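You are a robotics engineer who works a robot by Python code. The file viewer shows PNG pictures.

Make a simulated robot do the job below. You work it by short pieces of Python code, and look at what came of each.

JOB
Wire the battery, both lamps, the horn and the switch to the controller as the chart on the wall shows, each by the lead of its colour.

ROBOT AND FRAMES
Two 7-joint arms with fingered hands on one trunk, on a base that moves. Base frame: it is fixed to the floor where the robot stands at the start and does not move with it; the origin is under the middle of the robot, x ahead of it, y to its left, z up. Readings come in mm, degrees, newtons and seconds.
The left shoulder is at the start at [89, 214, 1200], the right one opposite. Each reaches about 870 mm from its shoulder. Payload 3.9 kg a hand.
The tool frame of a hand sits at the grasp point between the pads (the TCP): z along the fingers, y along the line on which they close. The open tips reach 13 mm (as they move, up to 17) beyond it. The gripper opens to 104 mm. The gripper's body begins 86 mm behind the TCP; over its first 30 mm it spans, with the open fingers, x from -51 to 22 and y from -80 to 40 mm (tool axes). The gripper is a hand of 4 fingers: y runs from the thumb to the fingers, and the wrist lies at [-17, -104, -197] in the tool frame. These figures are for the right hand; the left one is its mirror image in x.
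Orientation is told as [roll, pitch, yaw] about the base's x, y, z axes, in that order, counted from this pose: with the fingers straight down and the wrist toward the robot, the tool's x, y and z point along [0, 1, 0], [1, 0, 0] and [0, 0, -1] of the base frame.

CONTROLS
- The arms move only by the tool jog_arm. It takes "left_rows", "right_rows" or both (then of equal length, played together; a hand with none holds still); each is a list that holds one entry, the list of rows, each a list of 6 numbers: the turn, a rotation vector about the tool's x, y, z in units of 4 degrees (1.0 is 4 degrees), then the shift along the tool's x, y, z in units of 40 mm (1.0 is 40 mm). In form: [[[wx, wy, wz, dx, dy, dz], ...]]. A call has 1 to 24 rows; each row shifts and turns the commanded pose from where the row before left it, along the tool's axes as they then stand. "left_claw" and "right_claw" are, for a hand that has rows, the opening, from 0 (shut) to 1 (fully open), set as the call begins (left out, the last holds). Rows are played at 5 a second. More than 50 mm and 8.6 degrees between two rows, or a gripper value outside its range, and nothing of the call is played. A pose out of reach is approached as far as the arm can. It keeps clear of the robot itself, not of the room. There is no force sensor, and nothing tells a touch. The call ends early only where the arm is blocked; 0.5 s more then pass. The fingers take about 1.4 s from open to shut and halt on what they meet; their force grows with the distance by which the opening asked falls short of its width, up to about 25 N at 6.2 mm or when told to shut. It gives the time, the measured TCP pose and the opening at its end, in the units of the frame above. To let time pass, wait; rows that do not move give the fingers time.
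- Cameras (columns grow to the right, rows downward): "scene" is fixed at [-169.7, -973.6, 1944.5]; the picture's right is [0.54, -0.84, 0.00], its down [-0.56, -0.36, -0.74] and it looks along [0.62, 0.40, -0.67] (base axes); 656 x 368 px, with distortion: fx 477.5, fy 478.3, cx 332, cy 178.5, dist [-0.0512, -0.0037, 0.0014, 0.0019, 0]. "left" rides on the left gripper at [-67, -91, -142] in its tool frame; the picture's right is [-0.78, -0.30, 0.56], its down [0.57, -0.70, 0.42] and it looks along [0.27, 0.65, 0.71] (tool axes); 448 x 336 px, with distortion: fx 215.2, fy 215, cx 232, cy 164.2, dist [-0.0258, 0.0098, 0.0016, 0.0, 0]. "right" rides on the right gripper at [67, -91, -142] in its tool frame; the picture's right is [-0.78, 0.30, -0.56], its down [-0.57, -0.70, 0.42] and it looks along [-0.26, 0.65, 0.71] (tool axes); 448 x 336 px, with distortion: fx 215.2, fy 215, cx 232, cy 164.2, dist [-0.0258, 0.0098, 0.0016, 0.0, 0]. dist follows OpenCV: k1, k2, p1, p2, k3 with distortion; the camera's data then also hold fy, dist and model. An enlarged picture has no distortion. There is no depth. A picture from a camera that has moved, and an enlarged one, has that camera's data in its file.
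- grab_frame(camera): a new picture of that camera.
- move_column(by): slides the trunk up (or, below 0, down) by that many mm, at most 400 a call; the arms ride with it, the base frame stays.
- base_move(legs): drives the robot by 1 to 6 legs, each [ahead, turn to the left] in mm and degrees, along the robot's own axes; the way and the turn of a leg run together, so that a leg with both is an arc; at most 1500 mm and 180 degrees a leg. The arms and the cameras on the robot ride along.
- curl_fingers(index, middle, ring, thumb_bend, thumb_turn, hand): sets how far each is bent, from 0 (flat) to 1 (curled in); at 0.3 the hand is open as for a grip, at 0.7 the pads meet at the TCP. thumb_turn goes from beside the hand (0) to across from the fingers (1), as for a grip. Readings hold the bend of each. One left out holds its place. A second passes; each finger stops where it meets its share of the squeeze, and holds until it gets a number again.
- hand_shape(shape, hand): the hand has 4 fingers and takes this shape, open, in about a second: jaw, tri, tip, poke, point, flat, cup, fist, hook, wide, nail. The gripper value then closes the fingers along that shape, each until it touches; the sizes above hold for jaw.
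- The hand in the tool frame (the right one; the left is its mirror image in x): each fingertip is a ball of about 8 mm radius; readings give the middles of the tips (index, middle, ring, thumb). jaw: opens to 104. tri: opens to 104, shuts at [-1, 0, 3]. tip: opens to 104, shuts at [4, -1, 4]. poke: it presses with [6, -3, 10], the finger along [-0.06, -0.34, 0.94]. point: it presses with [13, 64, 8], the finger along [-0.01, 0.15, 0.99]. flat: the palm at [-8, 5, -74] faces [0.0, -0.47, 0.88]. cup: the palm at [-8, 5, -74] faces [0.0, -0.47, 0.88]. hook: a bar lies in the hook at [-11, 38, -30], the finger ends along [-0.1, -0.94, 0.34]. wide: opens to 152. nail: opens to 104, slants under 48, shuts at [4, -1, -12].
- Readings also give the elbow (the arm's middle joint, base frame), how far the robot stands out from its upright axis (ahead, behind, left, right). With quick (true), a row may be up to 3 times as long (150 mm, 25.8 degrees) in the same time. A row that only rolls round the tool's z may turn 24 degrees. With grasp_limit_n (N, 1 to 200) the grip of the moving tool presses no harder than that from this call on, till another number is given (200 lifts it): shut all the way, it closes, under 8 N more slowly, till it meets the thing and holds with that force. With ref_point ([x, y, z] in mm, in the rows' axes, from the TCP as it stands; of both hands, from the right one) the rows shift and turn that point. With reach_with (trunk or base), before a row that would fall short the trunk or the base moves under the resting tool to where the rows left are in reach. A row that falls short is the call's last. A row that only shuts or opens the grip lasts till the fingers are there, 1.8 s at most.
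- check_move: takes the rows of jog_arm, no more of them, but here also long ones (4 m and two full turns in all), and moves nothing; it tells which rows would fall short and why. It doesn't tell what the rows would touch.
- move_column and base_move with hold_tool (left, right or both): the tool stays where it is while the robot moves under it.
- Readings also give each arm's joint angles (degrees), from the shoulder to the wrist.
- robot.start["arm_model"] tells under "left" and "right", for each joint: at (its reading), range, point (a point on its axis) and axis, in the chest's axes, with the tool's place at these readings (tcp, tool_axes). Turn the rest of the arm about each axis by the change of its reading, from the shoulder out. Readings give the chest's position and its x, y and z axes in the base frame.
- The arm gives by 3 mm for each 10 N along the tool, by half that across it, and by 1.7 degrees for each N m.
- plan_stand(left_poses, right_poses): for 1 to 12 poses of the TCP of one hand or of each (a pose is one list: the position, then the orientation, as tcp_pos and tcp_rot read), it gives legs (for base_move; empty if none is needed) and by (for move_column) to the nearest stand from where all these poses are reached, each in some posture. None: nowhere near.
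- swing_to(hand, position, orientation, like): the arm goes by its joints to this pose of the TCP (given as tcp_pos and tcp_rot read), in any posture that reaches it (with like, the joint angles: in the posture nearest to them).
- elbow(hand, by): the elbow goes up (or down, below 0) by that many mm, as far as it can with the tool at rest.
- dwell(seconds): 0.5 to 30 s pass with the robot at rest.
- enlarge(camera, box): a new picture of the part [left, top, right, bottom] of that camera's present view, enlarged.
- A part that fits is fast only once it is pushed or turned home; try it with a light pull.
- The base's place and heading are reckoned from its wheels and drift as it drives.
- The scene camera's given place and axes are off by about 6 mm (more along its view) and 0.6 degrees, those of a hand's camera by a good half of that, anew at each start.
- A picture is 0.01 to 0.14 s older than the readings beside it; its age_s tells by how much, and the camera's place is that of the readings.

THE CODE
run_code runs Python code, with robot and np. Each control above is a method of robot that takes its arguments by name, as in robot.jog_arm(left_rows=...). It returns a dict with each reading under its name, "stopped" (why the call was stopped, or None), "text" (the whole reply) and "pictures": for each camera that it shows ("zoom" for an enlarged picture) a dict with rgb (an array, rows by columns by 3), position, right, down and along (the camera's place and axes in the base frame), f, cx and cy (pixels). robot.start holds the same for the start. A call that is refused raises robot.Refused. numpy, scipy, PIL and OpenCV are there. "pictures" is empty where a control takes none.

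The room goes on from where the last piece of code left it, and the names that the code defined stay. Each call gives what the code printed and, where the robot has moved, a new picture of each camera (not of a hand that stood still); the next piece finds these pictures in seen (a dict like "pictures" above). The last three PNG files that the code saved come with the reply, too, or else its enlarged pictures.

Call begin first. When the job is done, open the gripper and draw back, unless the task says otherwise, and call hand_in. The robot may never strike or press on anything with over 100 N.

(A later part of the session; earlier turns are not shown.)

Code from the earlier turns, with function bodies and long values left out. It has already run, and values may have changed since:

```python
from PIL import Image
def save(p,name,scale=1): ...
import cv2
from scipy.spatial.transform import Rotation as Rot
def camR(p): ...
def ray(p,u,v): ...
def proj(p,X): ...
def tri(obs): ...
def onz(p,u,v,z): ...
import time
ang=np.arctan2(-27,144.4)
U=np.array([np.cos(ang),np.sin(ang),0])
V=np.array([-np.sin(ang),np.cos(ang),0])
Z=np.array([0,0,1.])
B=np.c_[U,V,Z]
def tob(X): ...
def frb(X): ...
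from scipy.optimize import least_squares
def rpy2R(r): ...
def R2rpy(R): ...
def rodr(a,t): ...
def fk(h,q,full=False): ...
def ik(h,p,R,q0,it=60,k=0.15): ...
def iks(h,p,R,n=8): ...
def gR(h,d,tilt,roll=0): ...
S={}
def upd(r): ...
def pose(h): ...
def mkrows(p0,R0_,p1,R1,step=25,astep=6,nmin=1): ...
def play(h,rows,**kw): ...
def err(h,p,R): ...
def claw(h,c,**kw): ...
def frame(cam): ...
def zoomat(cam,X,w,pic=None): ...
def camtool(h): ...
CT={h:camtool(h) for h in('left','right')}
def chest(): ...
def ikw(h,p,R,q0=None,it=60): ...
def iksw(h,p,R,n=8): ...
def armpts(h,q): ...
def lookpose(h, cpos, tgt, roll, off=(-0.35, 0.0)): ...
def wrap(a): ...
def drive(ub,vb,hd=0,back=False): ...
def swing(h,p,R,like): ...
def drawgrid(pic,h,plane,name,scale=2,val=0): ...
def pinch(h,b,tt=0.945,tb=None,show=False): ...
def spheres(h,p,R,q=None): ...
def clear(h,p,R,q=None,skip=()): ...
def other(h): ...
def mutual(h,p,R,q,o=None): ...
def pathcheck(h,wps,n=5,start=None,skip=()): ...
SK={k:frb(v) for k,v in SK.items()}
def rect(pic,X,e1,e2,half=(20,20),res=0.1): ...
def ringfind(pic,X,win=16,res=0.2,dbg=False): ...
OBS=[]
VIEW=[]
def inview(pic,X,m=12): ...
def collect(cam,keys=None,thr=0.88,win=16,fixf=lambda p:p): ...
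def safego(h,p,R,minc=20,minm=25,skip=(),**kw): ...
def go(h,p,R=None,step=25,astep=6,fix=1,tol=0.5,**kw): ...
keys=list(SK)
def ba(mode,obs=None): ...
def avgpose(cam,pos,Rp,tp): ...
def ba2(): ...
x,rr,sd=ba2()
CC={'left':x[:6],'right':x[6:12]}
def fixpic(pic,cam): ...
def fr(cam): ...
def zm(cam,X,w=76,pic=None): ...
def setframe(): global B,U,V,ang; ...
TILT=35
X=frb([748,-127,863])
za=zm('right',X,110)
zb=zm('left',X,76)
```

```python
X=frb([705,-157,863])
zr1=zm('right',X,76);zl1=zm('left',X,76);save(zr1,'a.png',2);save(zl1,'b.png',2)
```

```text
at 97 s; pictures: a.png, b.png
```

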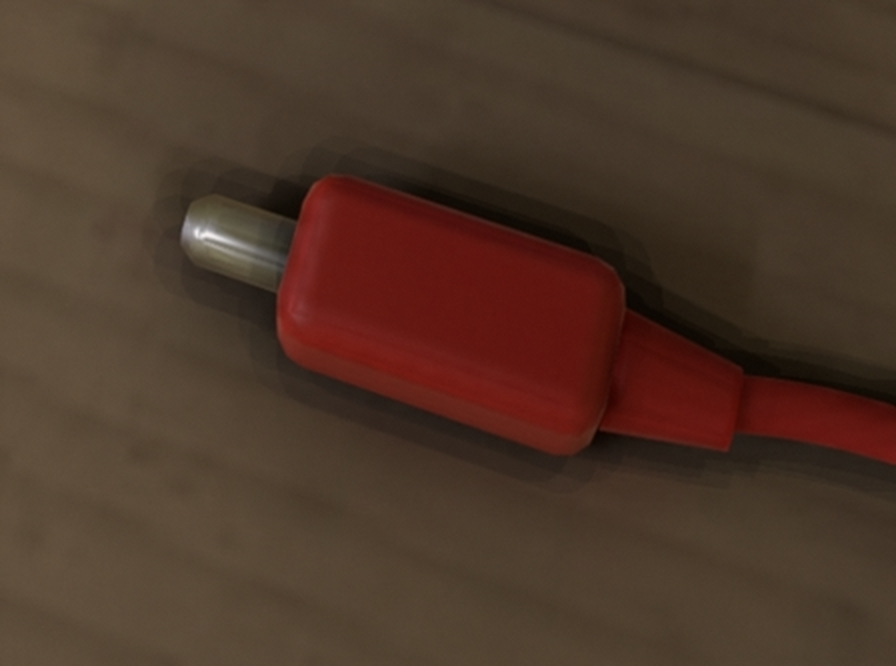

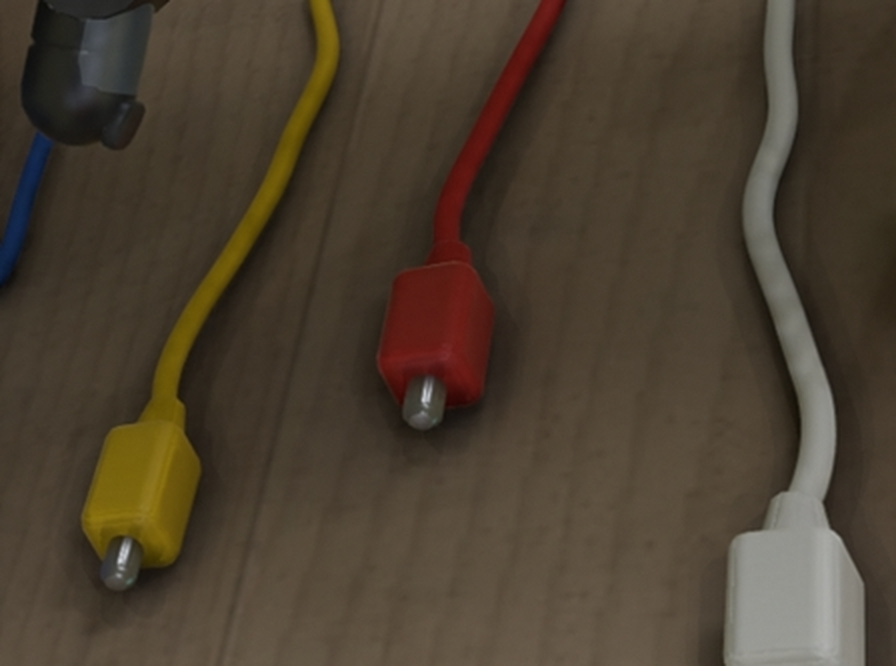

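```python
from scipy.ndimage import map_coordinates,gaussian_filter
CW={'red':[1,-1.2,0],'yellow':[.5,.5,-1.5],'green':[-.85,1,0],'blue':[-.6,0,1],'white':[-.3,0,1.3]}
DIM=dict(L=28.,W=14.,H=14.,r=2.5,pl=10.,pr=3.)
_s=np.array([[np.cos(a)*np.cos(b),np.sin(a)*np.cos(b),np.sin(b)] for a in np.radians(np.arange(0,360,30)) for b in np.radians([-90,-60,-30,0,30,60,90])])
_c=np.array([[np.cos(a),np.sin(a)] for a in np.radians(np.arange(0,360,15))])
def parts(D):
    r=D['r'];body=np.concatenate([np.array([x,y,z])+r*_s for x in(-r,-D['L']+r) for y in(D['W']/2-r,r-D['W']/2) for z in(D['H']/2-r,r-D['H']/2)])
    ring=lambda x,r:np.c_[np.full(len(_c),x),r*_c]
    pin=np.r_[ring(0,D['pr']),ring(D['pl']-1.6,D['pr']),ring(D['pl'],D['pr']*0.58)]
    rel=np.r_[ring(-D['L'],5.2),ring(-D['L']-11,3.5)]
    return body,pin,rel
def hull(pic,P):
    uv=proj(pic,P);i=cv2.convexHull(uv.astype('float32'),returnPoints=False)[:,0];return uv[i]
def sdist(Hh,pts):
    e=np.roll(Hh,-1,0)-Hh;l=np.linalg.norm(e,axis=1);k=l>1e-3;n=np.c_[e[k,1],-e[k,0]]/l[k,None];h=Hh[k]
    if ((h-Hh.mean(0))*n).sum()<0:n=-n
    d=pts@n.T-(h*n).sum(1);j=d.argmax(1);return d[np.arange(len(pts)),j],n[j]
def samp(Hh,st=3):
    Hc=np.r_[Hh,Hh[:1]];s=np.r_[0,np.cumsum(np.linalg.norm(np.diff(Hc,axis=0),axis=1))];t=np.arange(0,s[-1],st)
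    p=np.c_[np.interp(t,s,Hc[:,0]),np.interp(t,s,Hc[:,1])];return p,sdist(Hh,p)[1]
def edges(pic,col,o,R,D,rad,usepin=True):
    Hs=[hull(pic,o+P@R.T) for P in parts(D)];im=pic['rgb'].astype(float);sc=gaussian_filter(im@np.array(CW[col]),0.7);out=[]
    pxmm=pic['f']/((o-pic['position'])@pic['along']);t=np.arange(-rad*pxmm,rad*pxmm+.01,0.25)
    for k in(0,1):
        p,n=samp(Hs[k],3 if k==0 else 2);ok=np.ones(len(p),bool)
        if k==0:
            ok&=(sdist(Hs[1],p)[0]>2)&(sdist(Hs[2],p)[0]>3)
        else:
            ok&=(sdist(Hs[0],p)[0]>2)&usepin
        ok&=(p[:,0]>3)&(p[:,1]>3)&(p[:,0]<im.shape[1]-4)&(p[:,1]<im.shape[0]-4)
        p,n=p[ok],n[ok]
        if len(p)==0: out.append(np.zeros((0,2)));continue
        xy=p[:,None]+t[None,:,None]*n[:,None];co=[xy[...,1],xy[...,0]]
        if k==0:
            pr=map_coordinates(sc,co,order=1,mode='nearest');g=-np.gradient(pr,axis=1)*4
            outv=map_coordinates(sc,[xy[...,1]+3*n[:,None,1],xy[...,0]+3*n[:,None,0]],order=1,mode='nearest');inv=map_coordinates(sc,[xy[...,1]-3*n[:,None,1],xy[...,0]-3*n[:,None,0]],order=1,mode='nearest')
            g=g*(outv<0.6*inv);th=5
        else:
            g=np.sqrt(sum(np.gradient(map_coordinates(gaussian_filter(im[...,c],0.7),co,order=1,mode='nearest'),axis=1)**2 for c in range(3)))*4;g=np.minimum(g,40)*np.exp(-0.5*(t/(rad*pxmm*0.6))**2);th=4
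        j=g.argmax(1);good=(g.max(1)>th)&(j>0)&(j<len(t)-1);out.append(xy[np.arange(len(p)),j][good])
    return out
def fitplug(pics,col,o,R,dof=range(6),dims=(),rads=(4,2.5,1.2,0.7,0.6),prior=(5,10),name='fit.png'):
    o=np.array(o,float);D=dict(DIM);dof=list(dof);oi,Ri=o.copy(),R.copy()
    def un(x):
        d=np.zeros(6);d[dof]=x[:len(dof)];DD=dict(D)
        for k,v in zip(dims,x[len(dof):]):DD[k]=D[k]+v
        return o+R@d[:3],R@Rot.from_rotvec(np.radians(d[3:])).as_matrix(),DD
    for rad in rads:
        E=[edges(pc,col,o,R,D,rad,rad<1.3) for pc in pics]
        def res(x):
            oo,RR,DD=un(x);ps=parts(DD);r=[]
            for pc,e in zip(pics,E):
                for k in(0,1):
                    if len(e[k]): r.append(sdist(hull(pc,oo+ps[k]@RR.T),e[k])[0])
            r.append((oo-oi)/prior[0]);r.append(np.degrees(Rot.from_matrix(Ri.T@RR).as_rotvec())/prior[1]);return np.concatenate(r)
        s=least_squares(res,np.zeros(len(dof)+len(dims)),loss='cauchy',f_scale=max(0.6,rad*1.2),diff_step=None,max_nfev=25);o,R,D=un(s.x)
    rr=s.fun[:-6];info=dict(n=[(len(e[0]),len(e[1])) for e in E],med=round(float(np.median(abs(rr))),2),inl=round(float((abs(rr)<1).mean()),2))
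    if name: overlay(pics,o,R,D,E,name)
    return o,R,D,info
def overlay(pics,o,R,D=None,E=None,name='fit.png',extra=()):
    D=D or DIM;ims=[]
    for i,pc in enumerate(pics):
        c=proj(pc,o-R[:,0]*6);pxmm=pc['f']/((o-pc['position'])@pc['along']);k=600/(62*pxmm)
        M=np.array([[k,0,300-k*c[0]],[0,k,300-k*c[1]]]);im=cv2.warpAffine(np.ascontiguousarray((255*(pc['rgb']/255.)**0.7).astype('uint8')),M,(600,600),flags=cv2.INTER_CUBIC)
        T=lambda uv:(np.atleast_2d(uv)-c)*k+300
        for P in parts(D)[:2]: cv2.polylines(im,[np.round(T(hull(pc,o+P@R.T))*16).astype('int32')],True,(0,255,255),1,cv2.LINE_AA,4)
        if E:
            for e in E[i]:
                for u in (T(e) if len(e) else []): cv2.circle(im,(int(u[0]),int(u[1])),1,(255,0,255),-1)
        for P in extra: cv2.polylines(im,[np.round(T(proj(pc,P))*16).astype('int32')],True,(0,255,0),1,cv2.LINE_AA,4)
        ims.append(im)
    Image.fromarray(np.hstack(ims)).save(name)
def plugR(d): d=np.array(d,float);d/=np.linalg.norm(d);y=np.cross(Z,d);y/=np.linalg.norm(y);return np.c_[d,y,np.cross(d,y)]
tip,e=tri([(zr1,187/2,228/2),(zl1,422/2,417/2)]);rear,e2=tri([(zr1,735/2,405/2),(zl1,449/2,258/2)]);print(tob(tip),e,tob(rear),e2)
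R=plugR((tip-rear)*[1,1,0]);t0=time.time()
o,R,D,info=fitplug([zr1,zl1],'red',tip-10*R[:,0],R,dims=['L','W','H','r','pl','pr']);print(tob(o),Rot.from_matrix(B.T@R).as_euler('ZYX',degrees=True),D,info,time.time()-t0)
```

```text
[ 705.5 -133.9  865. ] [0.1 0.1] [ 706.9 -180.3  863.1] [0.1 0.1]
[ 706.  -142.8  864.5] [90.2  0.2  0.6] {'L': np.float64(27.155499785831843), 'W': np.float64(13.080653839051276), 'H': np.float64(12.583693506648027), 'r': np.float64(3.033897983505924), 'pl': np.float64(9.277408435710793), 'pr': np.float64(2.7334555179131677)} {'n': [(127, 66), (50, 15)], 'med': 0.14, 'inl': 0.99} 1.9814696311950684
at 97 s; pictures: fit.png
```

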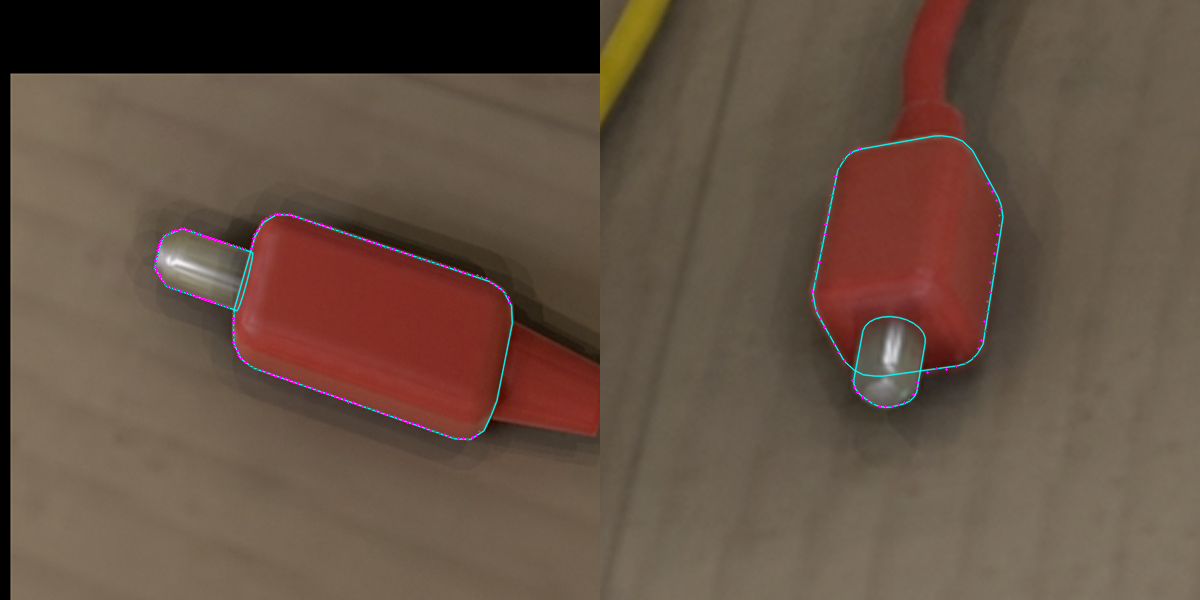

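```python
DIM=dict(L=27.1,W=13.,H=12.9,r=3.,pl=9.25,pr=2.74);ZP=864.3
def bestlook(h,cpos,tgt,rolls=range(-60,150,20),offs=((-0.35,0),(-0.6,0),(-0.3,-0.35),(-0.6,0.3)),show=True):
    out=[]
    for off in offs:
        for ro in rolls:
            p,R=lookpose(h,cpos,tgt,ro,off)
            if clear(h,p,R)[0]<15: continue
            q,e,m=ikw(h,p,R,it=30)
            if e>2: continue
            c=clear(h,p,R,q)[0];mu=mutual(h,p,R,q);dq=abs(q-np.array(S[h+'_joint angles'])).max()
            out.append((min(c,50)+min(mu,70)*0.7+min(m,25)-dq*0.15-abs(off[0])*15,ro,off,c,mu,round(m),round(dq),p,R))
    out.sort(key=lambda a:-a[0])
    if show: print('look',h,out[0][1:7] if out else None)
    return out[0][7:9] if out else None
pinch('right',0.63,show=True)
p,R=pose('right');pt=p+R@[8,0,4];print(tob(pt))
pl=bestlook('left',frb([745,130,945]),pt);print(safego('left',*pl))
za=zm('left',pt+[0,0,10],76);zb=zm('left',pt+[0,0,30],150)
def gridim(pic,X,e1,e2,half,res,st=10):
    im=rect(pic,X,e1,e2,half,res);im=(255*(im/255.)**0.6).astype('uint8')
    for a in np.arange(-(half[0]//st)*st,half[0]+1,st):
        for b in np.arange(-(half[1]//st)*st,half[1]+1,st): cv2.circle(im,(int((a+half[0])/res),int((b+half[1])/res)),2,(255,0,0) if a==0 or b==0 else (255,255,0),-1)
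    return Image.fromarray(im)
gridim(za,pt,-U,-Z,(45,30),0.1,5).save('a.png');gridim(zb,pt,-U,-Z,(80,70),0.2).save('b.png')
```

```text
right [0.63, 0.93, 0.95, 0.63, 0.97] [7.9, 17.1, 3.1] [6.9, -18.5, 3.2] 19.8
[ 744.4 -127.9  942.8]
look left None
Traceback (most recent call last):
  File "code23", line 18, in <module>
    pl=bestlook('left',frb([745,130,945]),pt);print(safego('left',*pl))
                                                    ~~~~~~^^^^^^^^^^^^
TypeError: Value after * must be an iterable, not NoneType
at 98 s; pictures: scene, right
```

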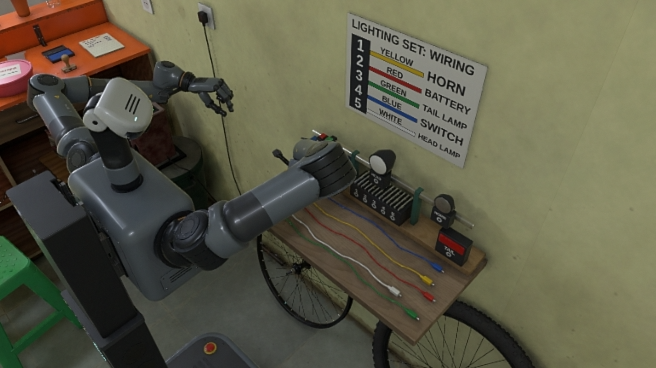

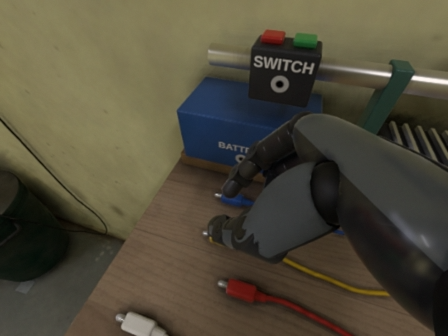

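```python
print(S['left_joint angles'],tob(S['chest position']))
for c in ([745,130,945],[730,130,970]):
  for ro in range(-60,150,30):
    p,R=lookpose('left',frb(c),pt,ro);q,e,m=ikw('left',p,R,it=60);s=iksw('left',p,R,4)
    print(c,ro,tob(p),clear('left',p,R),round(e,1),round(m),q,s[0][1] if s else None)
```

```text
[-45.0, 105.4, 26.1, 108.4, 8.0, 42.4, 80.7] [ 197.1 -143.5 1172.1]
[745, 130, 945] -60 [743.1 -38.1 874.2] (-9.5, 0, 11) 530.4 0 [-66.  147.   24.9  87.   71.8  89.8 104.2] [ 22.6  15.7   4.8  70.3 102.4 -88.1   8.6]
[745, 130, 945] -30 [778.  -38.2 882.8] (5.0, 0, 8) 558.9 0 [-66.  147.   25.9  81.1  73.5  93.9  79.4] [ 52.9  42.9 -90.3  49.8  18.8  74.6 112. ]
[745, 130, 945] 0 [803.9 -38.5 907.6] (10.6, 1, 10) 545.0 0 [-66.  147.   27.1  76.9  72.9  96.2  55.7] [  73.8   35.7 -114.7   30.9 -136.2  -88.3  -85.4]
[745, 130, 945] 30 [813.9 -38.8 942.1] (23.6, 2, 4) 490.1 0 [-66.  147.   28.4  75.5  69.8  96.4  31.8] [ 42.5  27.1 -26.2  38.6 -41.1  87.7  79.9]
[745, 130, 945] 60 [805.4 -39.1 977. ] (30.4, 1, 0) 400.7 0 [-66.  147.   29.9  77.7  64.4  94.5   6.3] [ 46.   46.4 -55.5  59.3 -10.5  77.5  45.7]
[745, 130, 945] 90 [ 780.5  -39.3 1002.9] (47.2, 2, 0) 292.1 0 [-66.  147.   31.   83.8  57.6  90.3 -21.8] [  28.3   22.2    6.1   86.6  115.6  -92.5 -118.9]
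[745, 130, 945] 120 [ 746.   -39.3 1012.9] (72.8, 2, 0) 192.9 0 [-66.  147.   30.3  92.4  51.7  84.6 -53.1] [ 46.8  69.1 -69.   90.3   0.1  67.4 -21. ]
[730, 130, 970] -60 [737.5 -30.3 883.4] (7.0, 0, 11) 449.9 0 [-66.  147.   25.1  89.9  71.1  80.7 106.6] [  77.    51.2 -119.3   63.1 -139.7  -68.   -40.7]
[730, 130, 970] -30 [772.3 -29.3 891.9] (16.8, 1, 6) 480.6 0 [-66.  147.   26.2  83.6  72.3  85.   82. ] [ 47.3  50.6 -78.1  61.4   6.1  64.  117.2]
[730, 130, 970] 0 [798.4 -30.4 916.6] (20.4, 1, 5) 468.3 0 [-66.  147.   27.6  79.2  71.1  87.3  58.5] [ 59.   51.4 -92.2  60.5  20.   68.2  85.2]
[730, 130, 970] 30 [808.6 -33.5 950.9] (29.3, 2, 4) 413.8 0 [-66.  147.   29.5  78.1  67.3  87.2  34.7] [ 39.8  37.7 -36.7  53.5 -32.8  75.9  82.4]
[730, 130, 970] 60 [800.2 -37.6 985.6] (40.1, 2, 0) 323.1 0 [-66.  147.   31.6  80.9  61.3  84.7   9.5] [ 54.8  59.  -73.9  72.9   3.8  66.8  39.7]
[730, 130, 970] 90 [ 775.6  -41.7 1011.4] (51.8, 2, 0) 211.1 0 [-66.  147.   33.1  88.   54.3  79.9 -18.2] [  26.5   30.9   -0.6   94.2  117.8  -82.9 -115.7]
[730, 130, 970] 120 [ 741.2  -44.6 1021.3] (76.7, 2, 0) 105.8 0 [-66.  147.   32.4  97.6  48.5  73.7 -49.2] [ 31.9  63.  -43.9  92.6 -22.4  63.5  -2.7]
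at 98 s; pictures: none, as the robot has not moved
```

```python
p,R=lookpose('left',frb([640,230,1080]),pt,60);q,e,m=ikw('left',p,R,[50,55,-60,75,-5,65,45]);print(q,e,m,tob(p))
swing('left',p,R,q)
pl=bestlook('left',frb([745,130,950]),pt);print(safego('left',*pl));print(S['left_joint angles'])
za=zm('left',pt+[0,0,10],76);zb=zm('left',pt+[0,0,30],150)
def gridim(pic,X,e1,e2,half,res,st=10):
    im=rect(pic,X,e1,e2,half,res);im=(255*(im/255.)**0.6).astype('uint8')
    for a in np.arange(-(half[0]//st)*st,half[0]+1,st):
        for b in np.arange(-(half[1]//st)*st,half[1]+1,st): cv2.circle(im,(int((a+half[0])/res),int((b+half[1])/res)),2,(255,0,0) if a==0 or b==0 else (255,255,0),-1)
    return Image.fromarray(im)
gridim(za,pt,-U,-Z,(45,30),0.1,5).save('a.png');gridim(zb,pt,-U,-Z,(80,70),0.2).save('b.png')
```

```text
[ 39.5  88.3 -53.2  95.7  -6.6  57.3  55.9] 2.343820306281462e-13 48.27185637423011 [ 745.9   84.  1053.1]
left [37.8, 87.1, -50.7, 94.9, -8.3, 57.8, 57.2] [ 747.5   84.6 1052.8] (array([-1.7, -0.3,  0.3]), np.float64(0.22650656498035268))
look left (100, (-0.35, 0), 54.2, 79.0, 43, 47)
True
[39.5, 57.7, -51.2, 79.8, -13.7, 71.3, 10.1]
at 103 s; pictures: scene, left, a.png, b.png
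```

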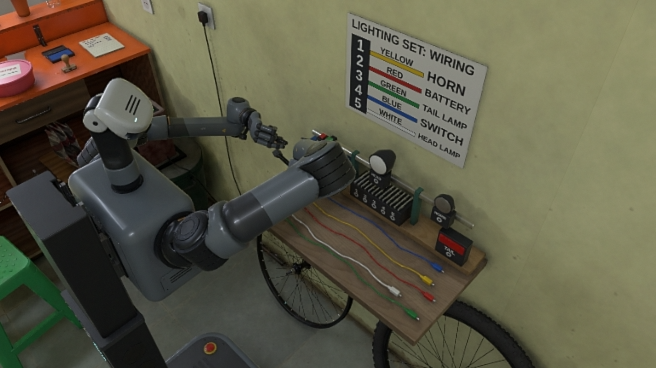

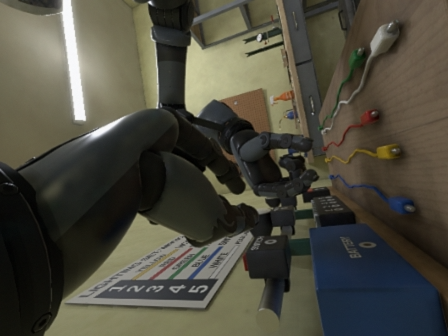

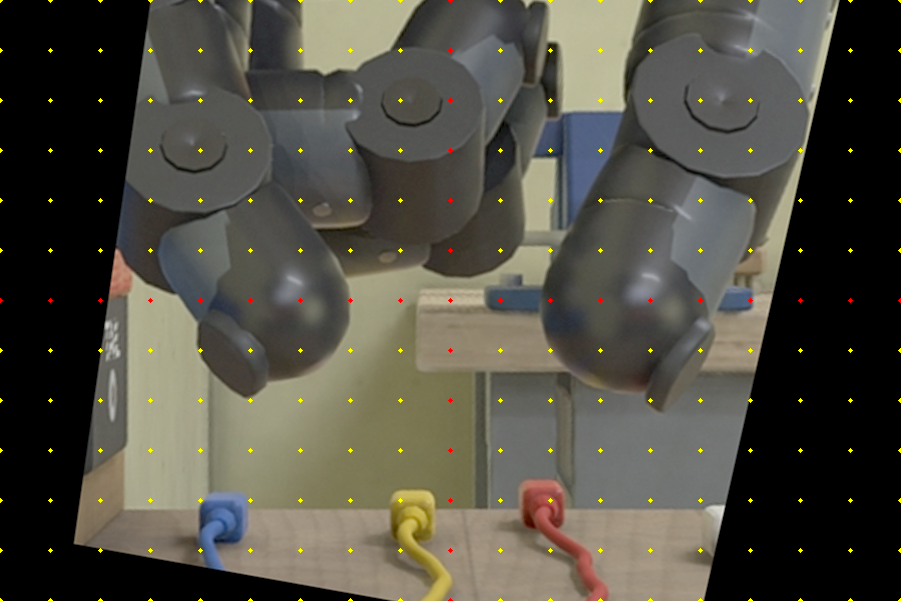

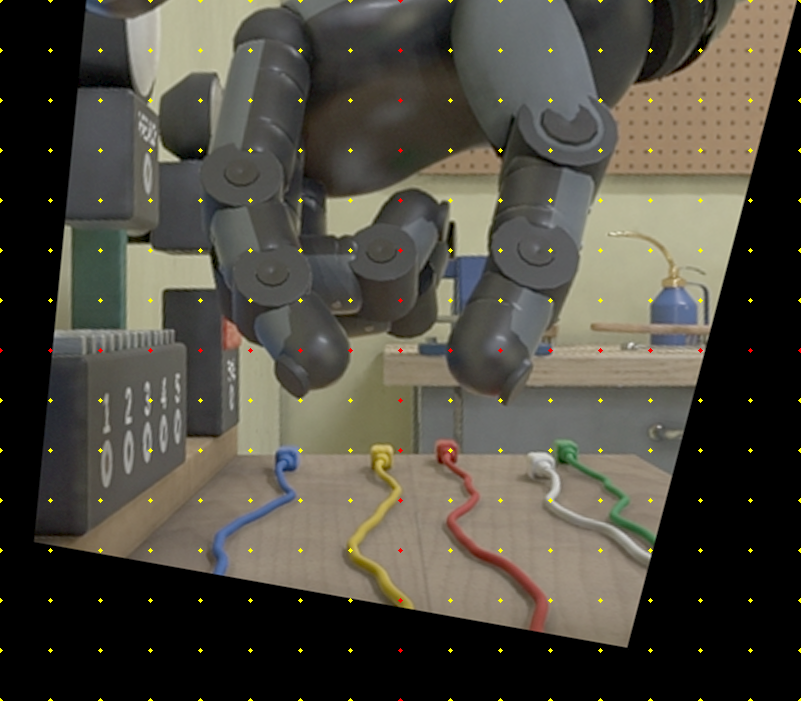

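```python
def PIN(h): return np.array([7.5 if h=='right' else -7.5,0,3.5])
def findplug(cams,col,guess,d,**kw):
    "guess: body centre (bench u,v), d: pointing direction"
    R=plugR(d);o=frb([guess[0],guess[1],ZP])+13.5*R[:,0];pics=[zm(c,o-8*R[:,0]) for c in cams]
    o,R,D,info=fitplug(pics,col,o,R,dof=kw.pop('dof',(0,1,5)),**kw);print(col,'front',tob(o),'ypr',Rot.from_matrix(B.T@R).as_euler('ZYX',degrees=True),info);return o,R
def pickpose(h,o,R,back=14.5,zp=868.4,roll=0,tilt=None):
    d=R[:,0]*[1,1,0];d/=np.linalg.norm(d);Rt=gR(h,d,TILT if tilt is None else tilt,roll);c=o-back*d;c[2]=zp;return c-Rt@PIN(h),Rt
p,R=pose('right');go('right',p+25*U*0-35*V,R,fix=0)
o,Rp=findplug(['right','left'],'yellow',(748,-122),V)
p,R=pickpose('right',o,Rp);print(pathcheck('right',[(p+[0,0,25],R),(p,R)]))
```

```text
yellow front [ 749.6 -108.4  864.3] ypr [89.5  0.   0. ] {'n': [(105, 45), (74, 0)], 'med': 0.36, 'inl': 0.81}
[{'err': 0.0, 'marg': 33, 'clear': (27.3, 0, 4), 'mut': 100.9, 'q': array([  70.,   60.,  -79.,  107., -131.,   34.,  -84.])}, {'err': 0.0, 'marg': 30, 'clear': (2.3, 0, 4), 'mut': 102.3, 'q': array([  59.,   58.,  -71.,  105., -134.,   36.,  -90.])}]
at 104 s; pictures: scene, right, fit.png
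```

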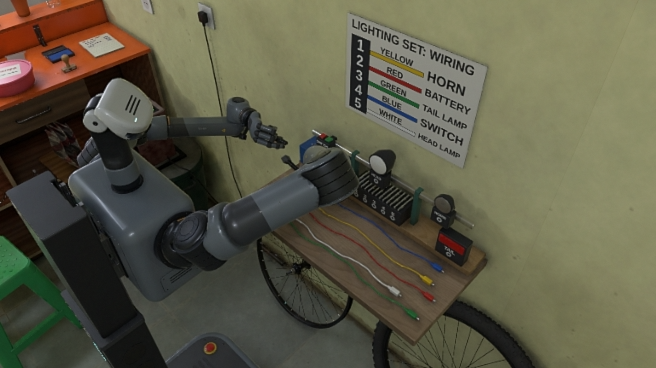

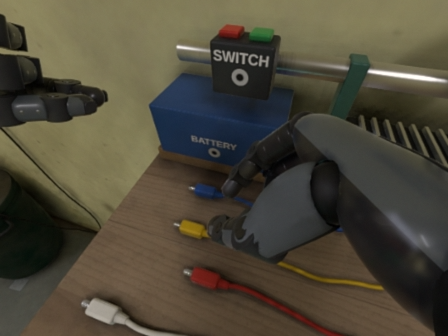

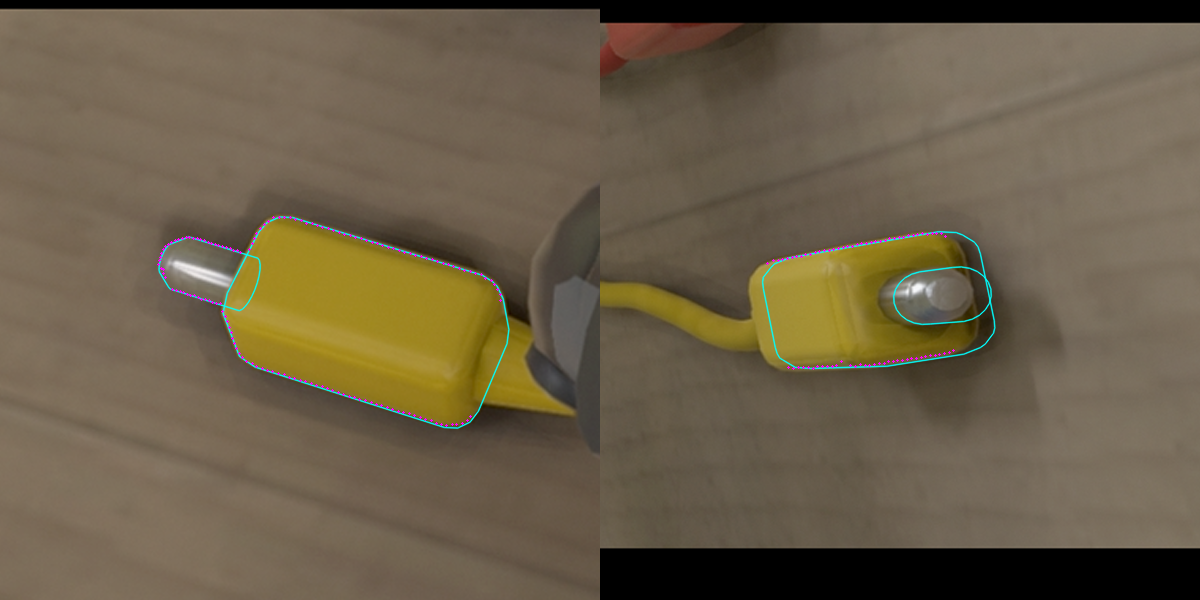

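```python
def gam(im,g=0.65): return (255*(im/255.)**g).astype('uint8')
def views(X,cams=('right','left'),w=76,name='v.png',half=32):
    ims=[];pics=[]
    for c in cams:
        pc=zm(c,X,w if c!='scene' else 110);pics.append(pc);d=X-pc['position'];d/=np.linalg.norm(d);e1=np.cross(d,Z);e1/=np.linalg.norm(e1)
        ims.append(gam(rect(pc,X,e1,np.cross(d,e1),(half,half),half/300))[:600,:600])
    Image.fromarray(np.hstack(ims)).save(name);return pics
go('right',p+[0,0,30],R,fix=0);go('right',p+[0,0,10],R,step=10)
print(tob(pose('right')[0]-p));_=views(o-Rp[:,0]*10)
```

```text
go err right [-1.7 -0.8 -0.2] 0.3
[ 1.7  0.8 10.2]
at 107 s; pictures: scene, right, v.png
```

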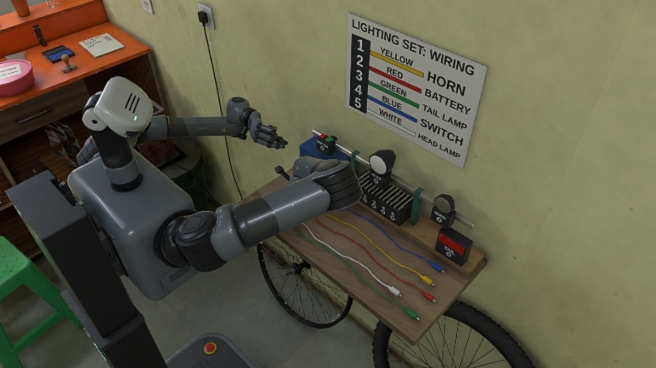

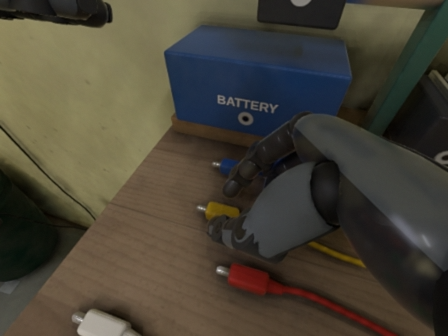

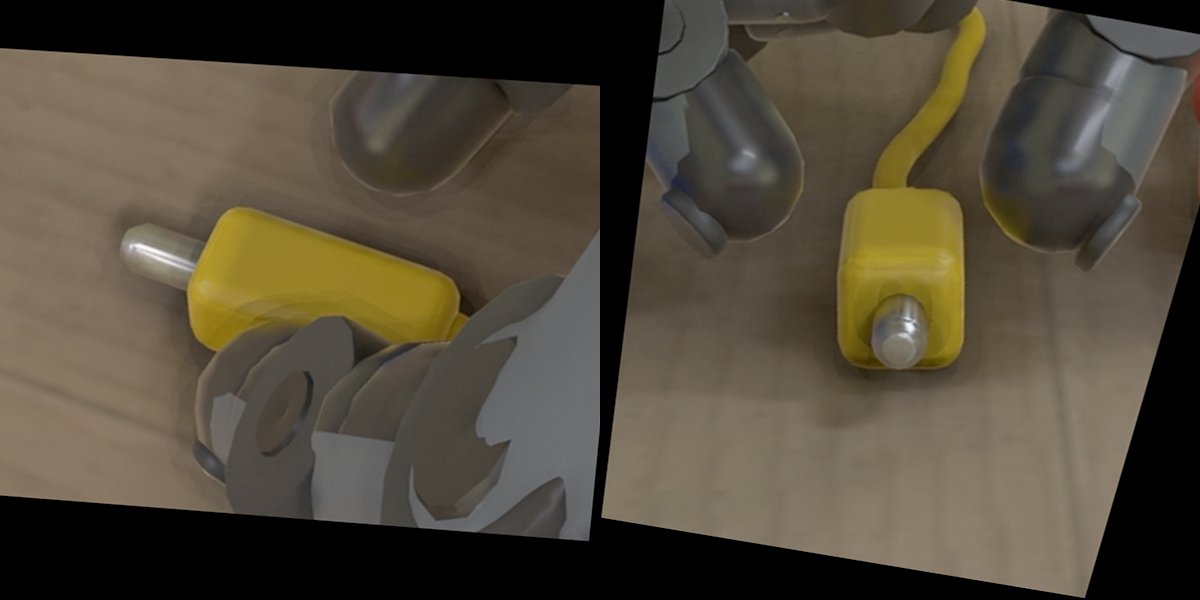

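```python
def rel(h,d,step=10,rot=None,**kw):
    p,R=pose(h);return play(h,mkrows(p,R,p+np.array(d,float),R if rot is None else rot@R,step,4),**kw)
rel('right',-1.0*U-10*Z,step=5);print(tob(pose('right')[0]-p))
_=views(o-Rp[:,0]*10,name='a.png')
pinch('right',0.8,show=True);print(tob(pose('right')[0]-p))
_=views(o-Rp[:,0]*10,name='b.png')
```

```text
[ 0.4 -1.5  2.4]
right [0.68, 0.93, 0.95, 0.67, 0.97] [8.1, 13.2, 3.2] [7.0, -12.2, 2.9] 8.9
[ 0.1 -0.7  3.2]
at 109 s; pictures: scene, right, a.png, b.png
```

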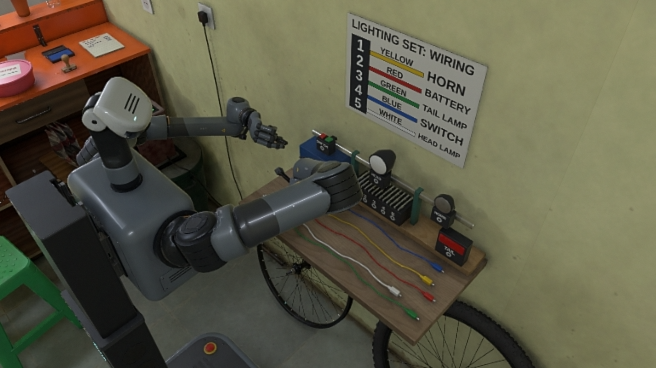

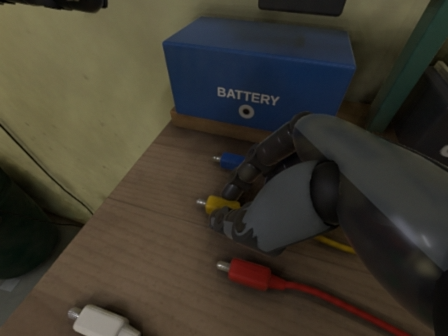

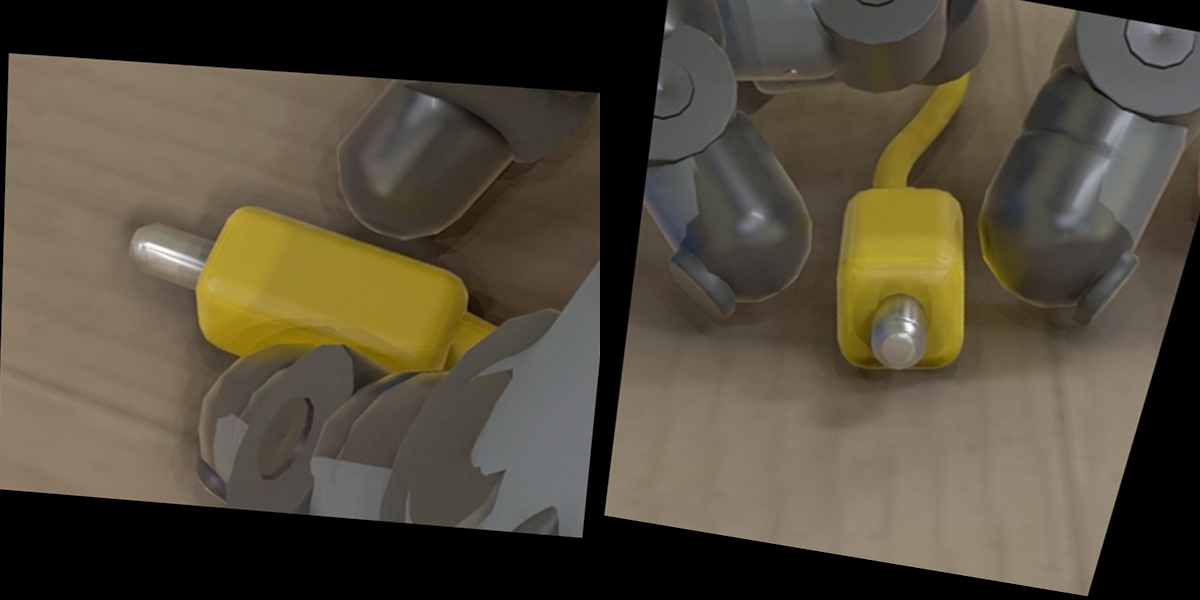

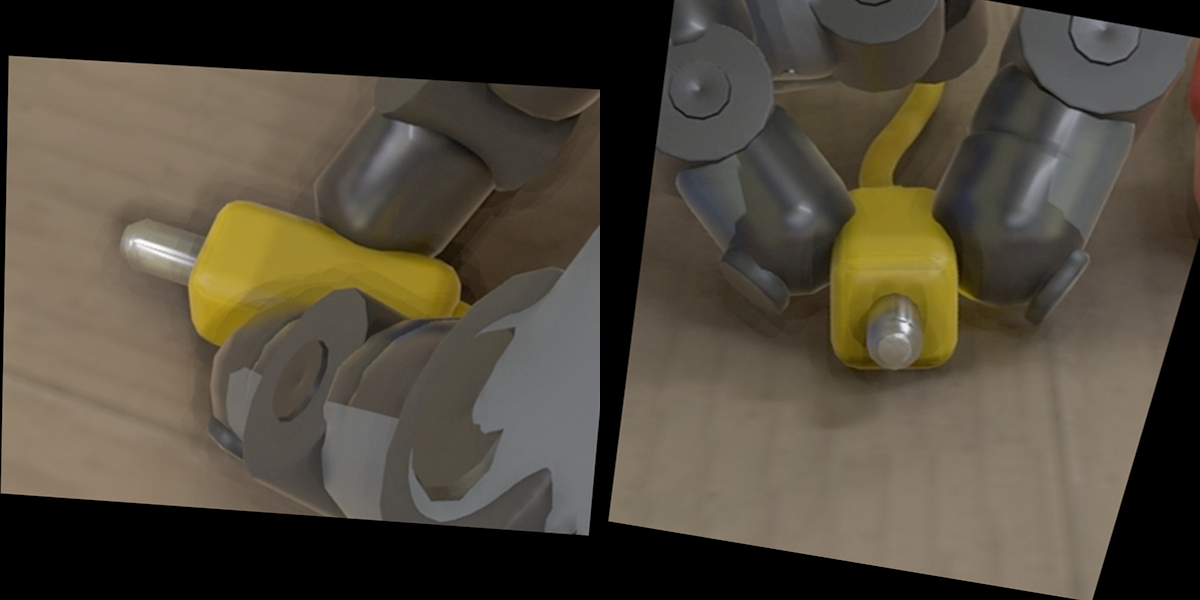

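```python
pg,Rg=pose('right');HOLD={'right':(Rg.T@(o-pg),Rg.T@Rp)}
rel('right',40*Z,step=6)
def held(h):
    p,R=pose(h);t,Rr=HOLD[h];return p+R@t,R@Rr
def ypr(R): return Rot.from_matrix(B.T@R).as_euler('ZYX',degrees=True)
def refit(h,col,cams=('right','left'),**kw):
    o,R=held(h);pics=[zm(c,o-6*R[:,0]) for c in cams];o2,R2,D,info=fitplug(pics,col,o,R,**kw)
    print('front',tob(o2),'shift',R.T@(o2-o),'ypr',ypr(R2),info);return o2,R2,pics
o2,R2,pics=refit('right','yellow');print(S['right_fingertips'],S['right_finger_gap'])
```

```text
front [ 750.6 -107.3  903.9] shift [ 0.6 -1.6  3.4] ypr [89.7 -7.1 -0.8] {'n': [(35, 30), (78, 0)], 'med': 0.4, 'inl': 0.81}
[[8.1, 13.2, 3.2], [-11.3, -3.6, -45.0], [-29.7, -7.2, -53.6], [7.9, -11.4, 2.8]] 8.9
at 111 s; pictures: scene, right, fit.png
```

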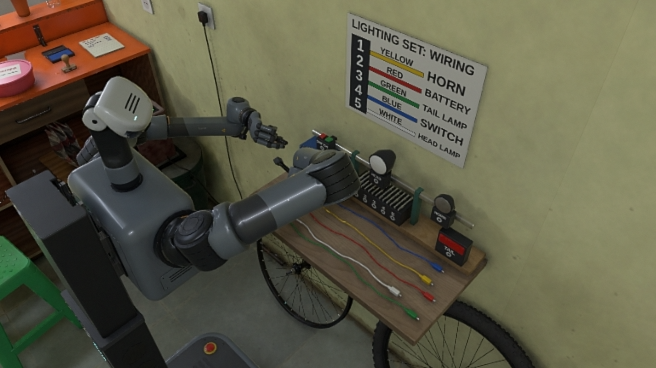

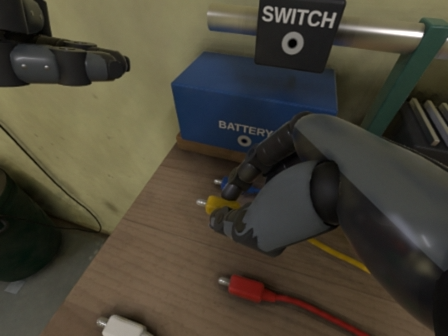

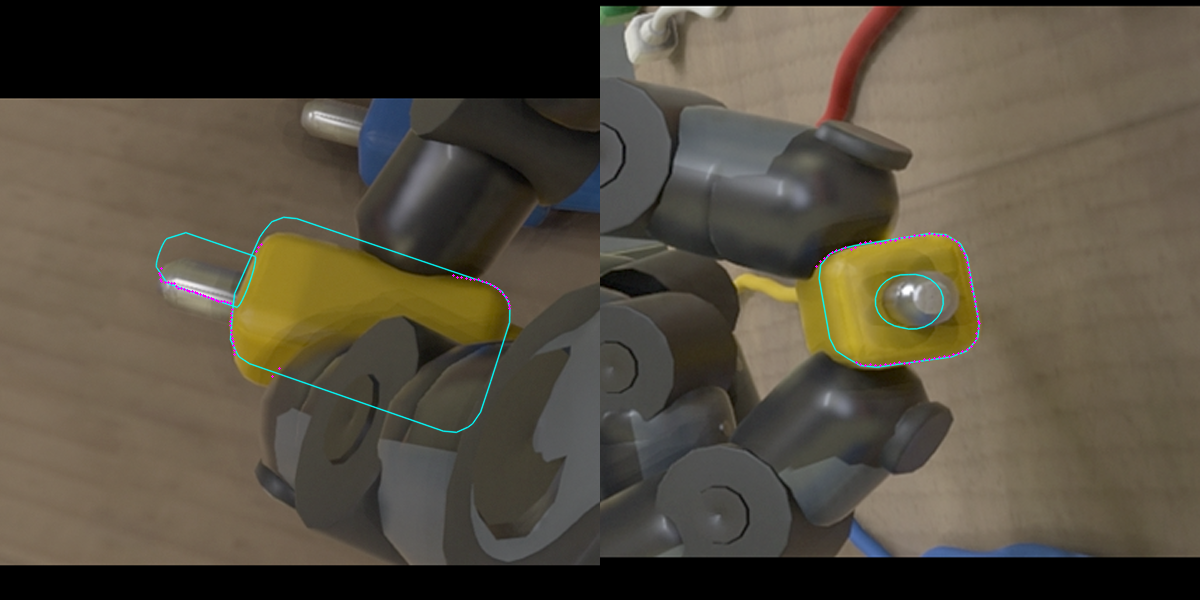

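```python
MASK=[]
def fingermask(h):
    p,R=pose(h);ft=np.array(S[h+'_fingertips']);m=np.array([1 if h=='right' else -1,1,1]);ix,th=ft[0],ft[3]
    I=[(ix,9.3),(ix+m*[.5,4,-6],10),(ix+m*[1,8.5,-11.5],13),(ix+m*[2,12,-24],11),(ix+m*[2,15,-35],13)]
    T=[(th,9.8),(th+m*[.5,-4,-8],10.5),(th+m*[1,-8.5,-17],13.5),(th+m*[1.5,-12,-32],13),(th+m*[2,-15.5,-47],16)]
    return [[(p+R@c,r) for c,r in F_] for F_ in (I,T)]
_edges=edges
def edges(pic,col,o,R,D,rad,usepin=True):
    out=_edges(pic,col,o,R,D,rad,usepin)
    if MASK:
        dist=[np.linalg.norm(F_[0][0]-pic['position']) for F_ in MASK];near=int(np.argmin(dist));both=abs(dist[0]-dist[1])<6
        sp=list(MASK[near])+(list(MASK[1-near][:2]) if both else [(MASK[1-near][0][0]*0.75+MASK[near][0][0]*0.25,7.5)])
        for k in (0,1):
            e=out[k]
            for c,r in sp:
                if len(e): e=e[np.linalg.norm(e-proj(pic,c),axis=1)>r*pic['f']/((c-pic['position'])@pic['along'])*1.03]
            out[k]=e
    return out
def refit(h,col,cams=('right','left'),pics=None,**kw):
    global MASK
    o,R=held(h);pics=pics or [zm(c,o-6*R[:,0]) for c in cams];MASK=fingermask(h);kw.setdefault('rads',(2.5,1.5,1.0,0.7,0.5))
    try: o2,R2,D,info=fitplug(pics,col,o,R,**kw)
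    finally: MASK=[]
    print('front',tob(o2),'shift',R.T@(o2-o),'ypr',ypr(R2),info);return o2,R2,pics
def sethold(h,o,R):
    p,Rt=pose(h);HOLD[h]=(Rt.T@(o-p),Rt.T@R)
def toolfor(h,o,R):
    t,Rr=HOLD[h];Rt=R@Rr.T;return o-Rt@t,Rt
def pre(h,k,gap,roll=0): return toolfor(h,SK[k]-U*(DIM['pl']+gap),rodr(U,np.radians(roll))@plugR(U))
o2,R2,pics=refit('right','yellow',cams=['right'],dof=(0,1,2,5),prior=(2,3))
w1=toolfor('right',frb([745,-170,950]),plugR(U+2*V));w2=pre('right','c1',45);w2=(w2[0]+25*Z,w2[1]);w3=pre('right','c1',20)
for c in pathcheck('right',[w1,w2,w3,pre('right','c1',-9)]):print(c)
```

```text
front [ 753.  -105.9  896.3] shift [ 2.  -4.  -4.1] ypr [89.4  0.1  0. ] {'n': [(37, 61)], 'med': 0.53, 'inl': 0.76}
{'err': 0.0, 'marg': 20, 'clear': (37.6, 2, 6), 'mut': 100.8, 'q': array([  80.,   69.,  -81.,  124., -138.,   60.,  -51.])}
{'err': 0.0, 'marg': 20, 'clear': (60.5, 2, 4), 'mut': 120.4, 'q': array([ 103.,   48., -109.,  104., -115.,   90.,    2.])}
{'err': 0.0, 'marg': 27, 'clear': (35.5, 2, 4), 'mut': 104.5, 'q': array([ 103.,   43., -112.,   97., -115.,   86.,    1.])}
{'err': 0.0, 'marg': 30, 'clear': (6.5, 2, 4), 'mut': 93.3, 'q': array([ 101.,   42., -111.,   91., -115.,   84.,   -3.])}
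at 111 s; pictures: fit.png
```

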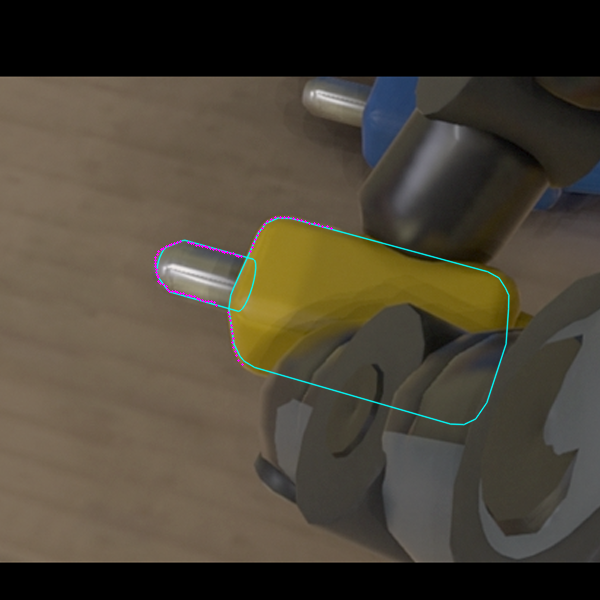

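```python
for w in (w1,w2): go('right',*w,step=20,fix=0)
go('right',*w3,step=15,fix=0);print(S['right_joint angles'],S['right_finger_gap'])
pl=bestlook('left',frb([680,40,965]),SK['c1']);print(safego('left',*pl))
_=views(SK['c1']-U*20,half=40)
```

```text
[97.3, 45.9, -106.0, 97.7, -119.2, 89.6, -1.5] 8.9
look left (60, (-0.6, 0.3), 37.8, 68.3, 52, 29)
True
at 119 s; pictures: scene, right, left, v.png
```

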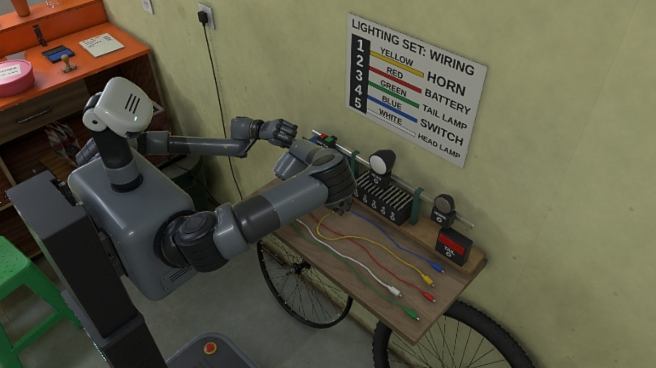

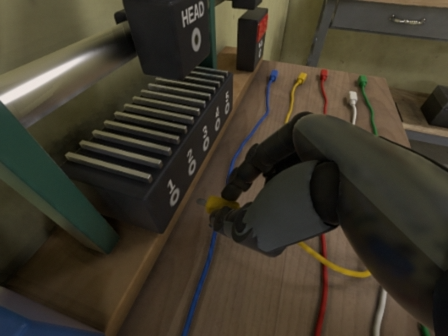

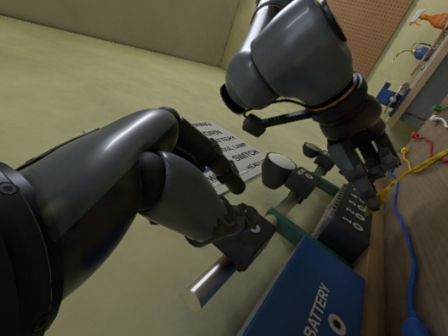

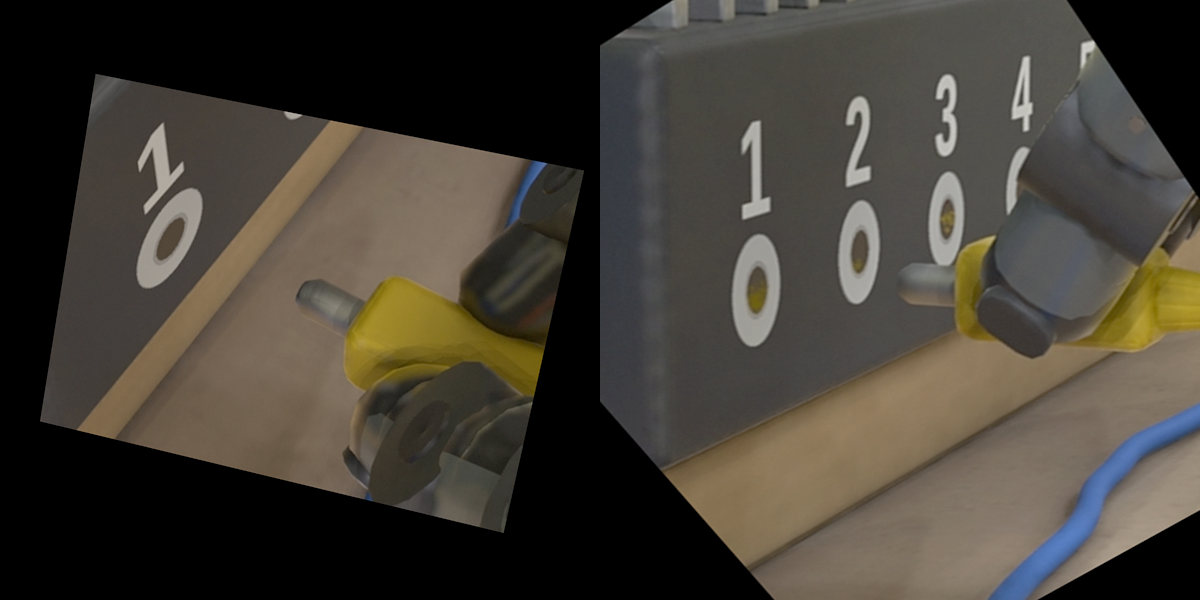

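```python
def anchor(pic,ks,thr=0.8,win=8):
    ds=[]
    for k in ks:
        if not inview(pic,SK[k],15): continue
        f=ringfind(pic,SK[k],win)
        if f and f[0]>thr:
            o,d=ray(pic,*f[1]);v=SK[k]-o;ds.append(v-d*(v@d))
    if not ds: print('no anchor');return pic,None
    q=dict(pic);q['position']=pic['position']+np.mean(ds,0);return q,np.mean(ds,0)
def measure(h,col,k,ks=None,cams=None,keep=True,**kw):
    o,R=held(h);c=(SK[k]+o-R[:,0]*25)/2;pics=[]
    for cam in cams or (h,other(h)):
        pc,d=anchor(zm(cam,c,76 if cam!=h else 84),ks or [k]);pics.append(pc);print(cam,'anchor',None if d is None else tob(d),end=' ')
    o2,R2,pics=refit(h,col,pics=pics,**kw);tip=o2+R2[:,0]*DIM['pl'];e=tob(tip-SK[k]);print('TIP-socket (u,v,z)',np.array2string(e,precision=2),'gap',S[h+'_finger_gap'])
    if keep: sethold(h,o2,R2)
    return o2,R2,e
o2,R2,e=measure('right','yellow','c1')
```

```text
right anchor [-0.6 -1.   0.3] left anchor [-0.9 -0.4 -0. ] front [ 807.3 -296.5  904. ] shift [-0.9 -1.3  3.3] ypr [ 0.6  0.6 -0.3] {'n': [(30, 61), (34, 36)], 'med': 0.16, 'inl': 0.94}
TIP-socket (u,v,z) [-20.69  -1.22   2.14] gap 8.9
at 119 s; pictures: fit.png
```

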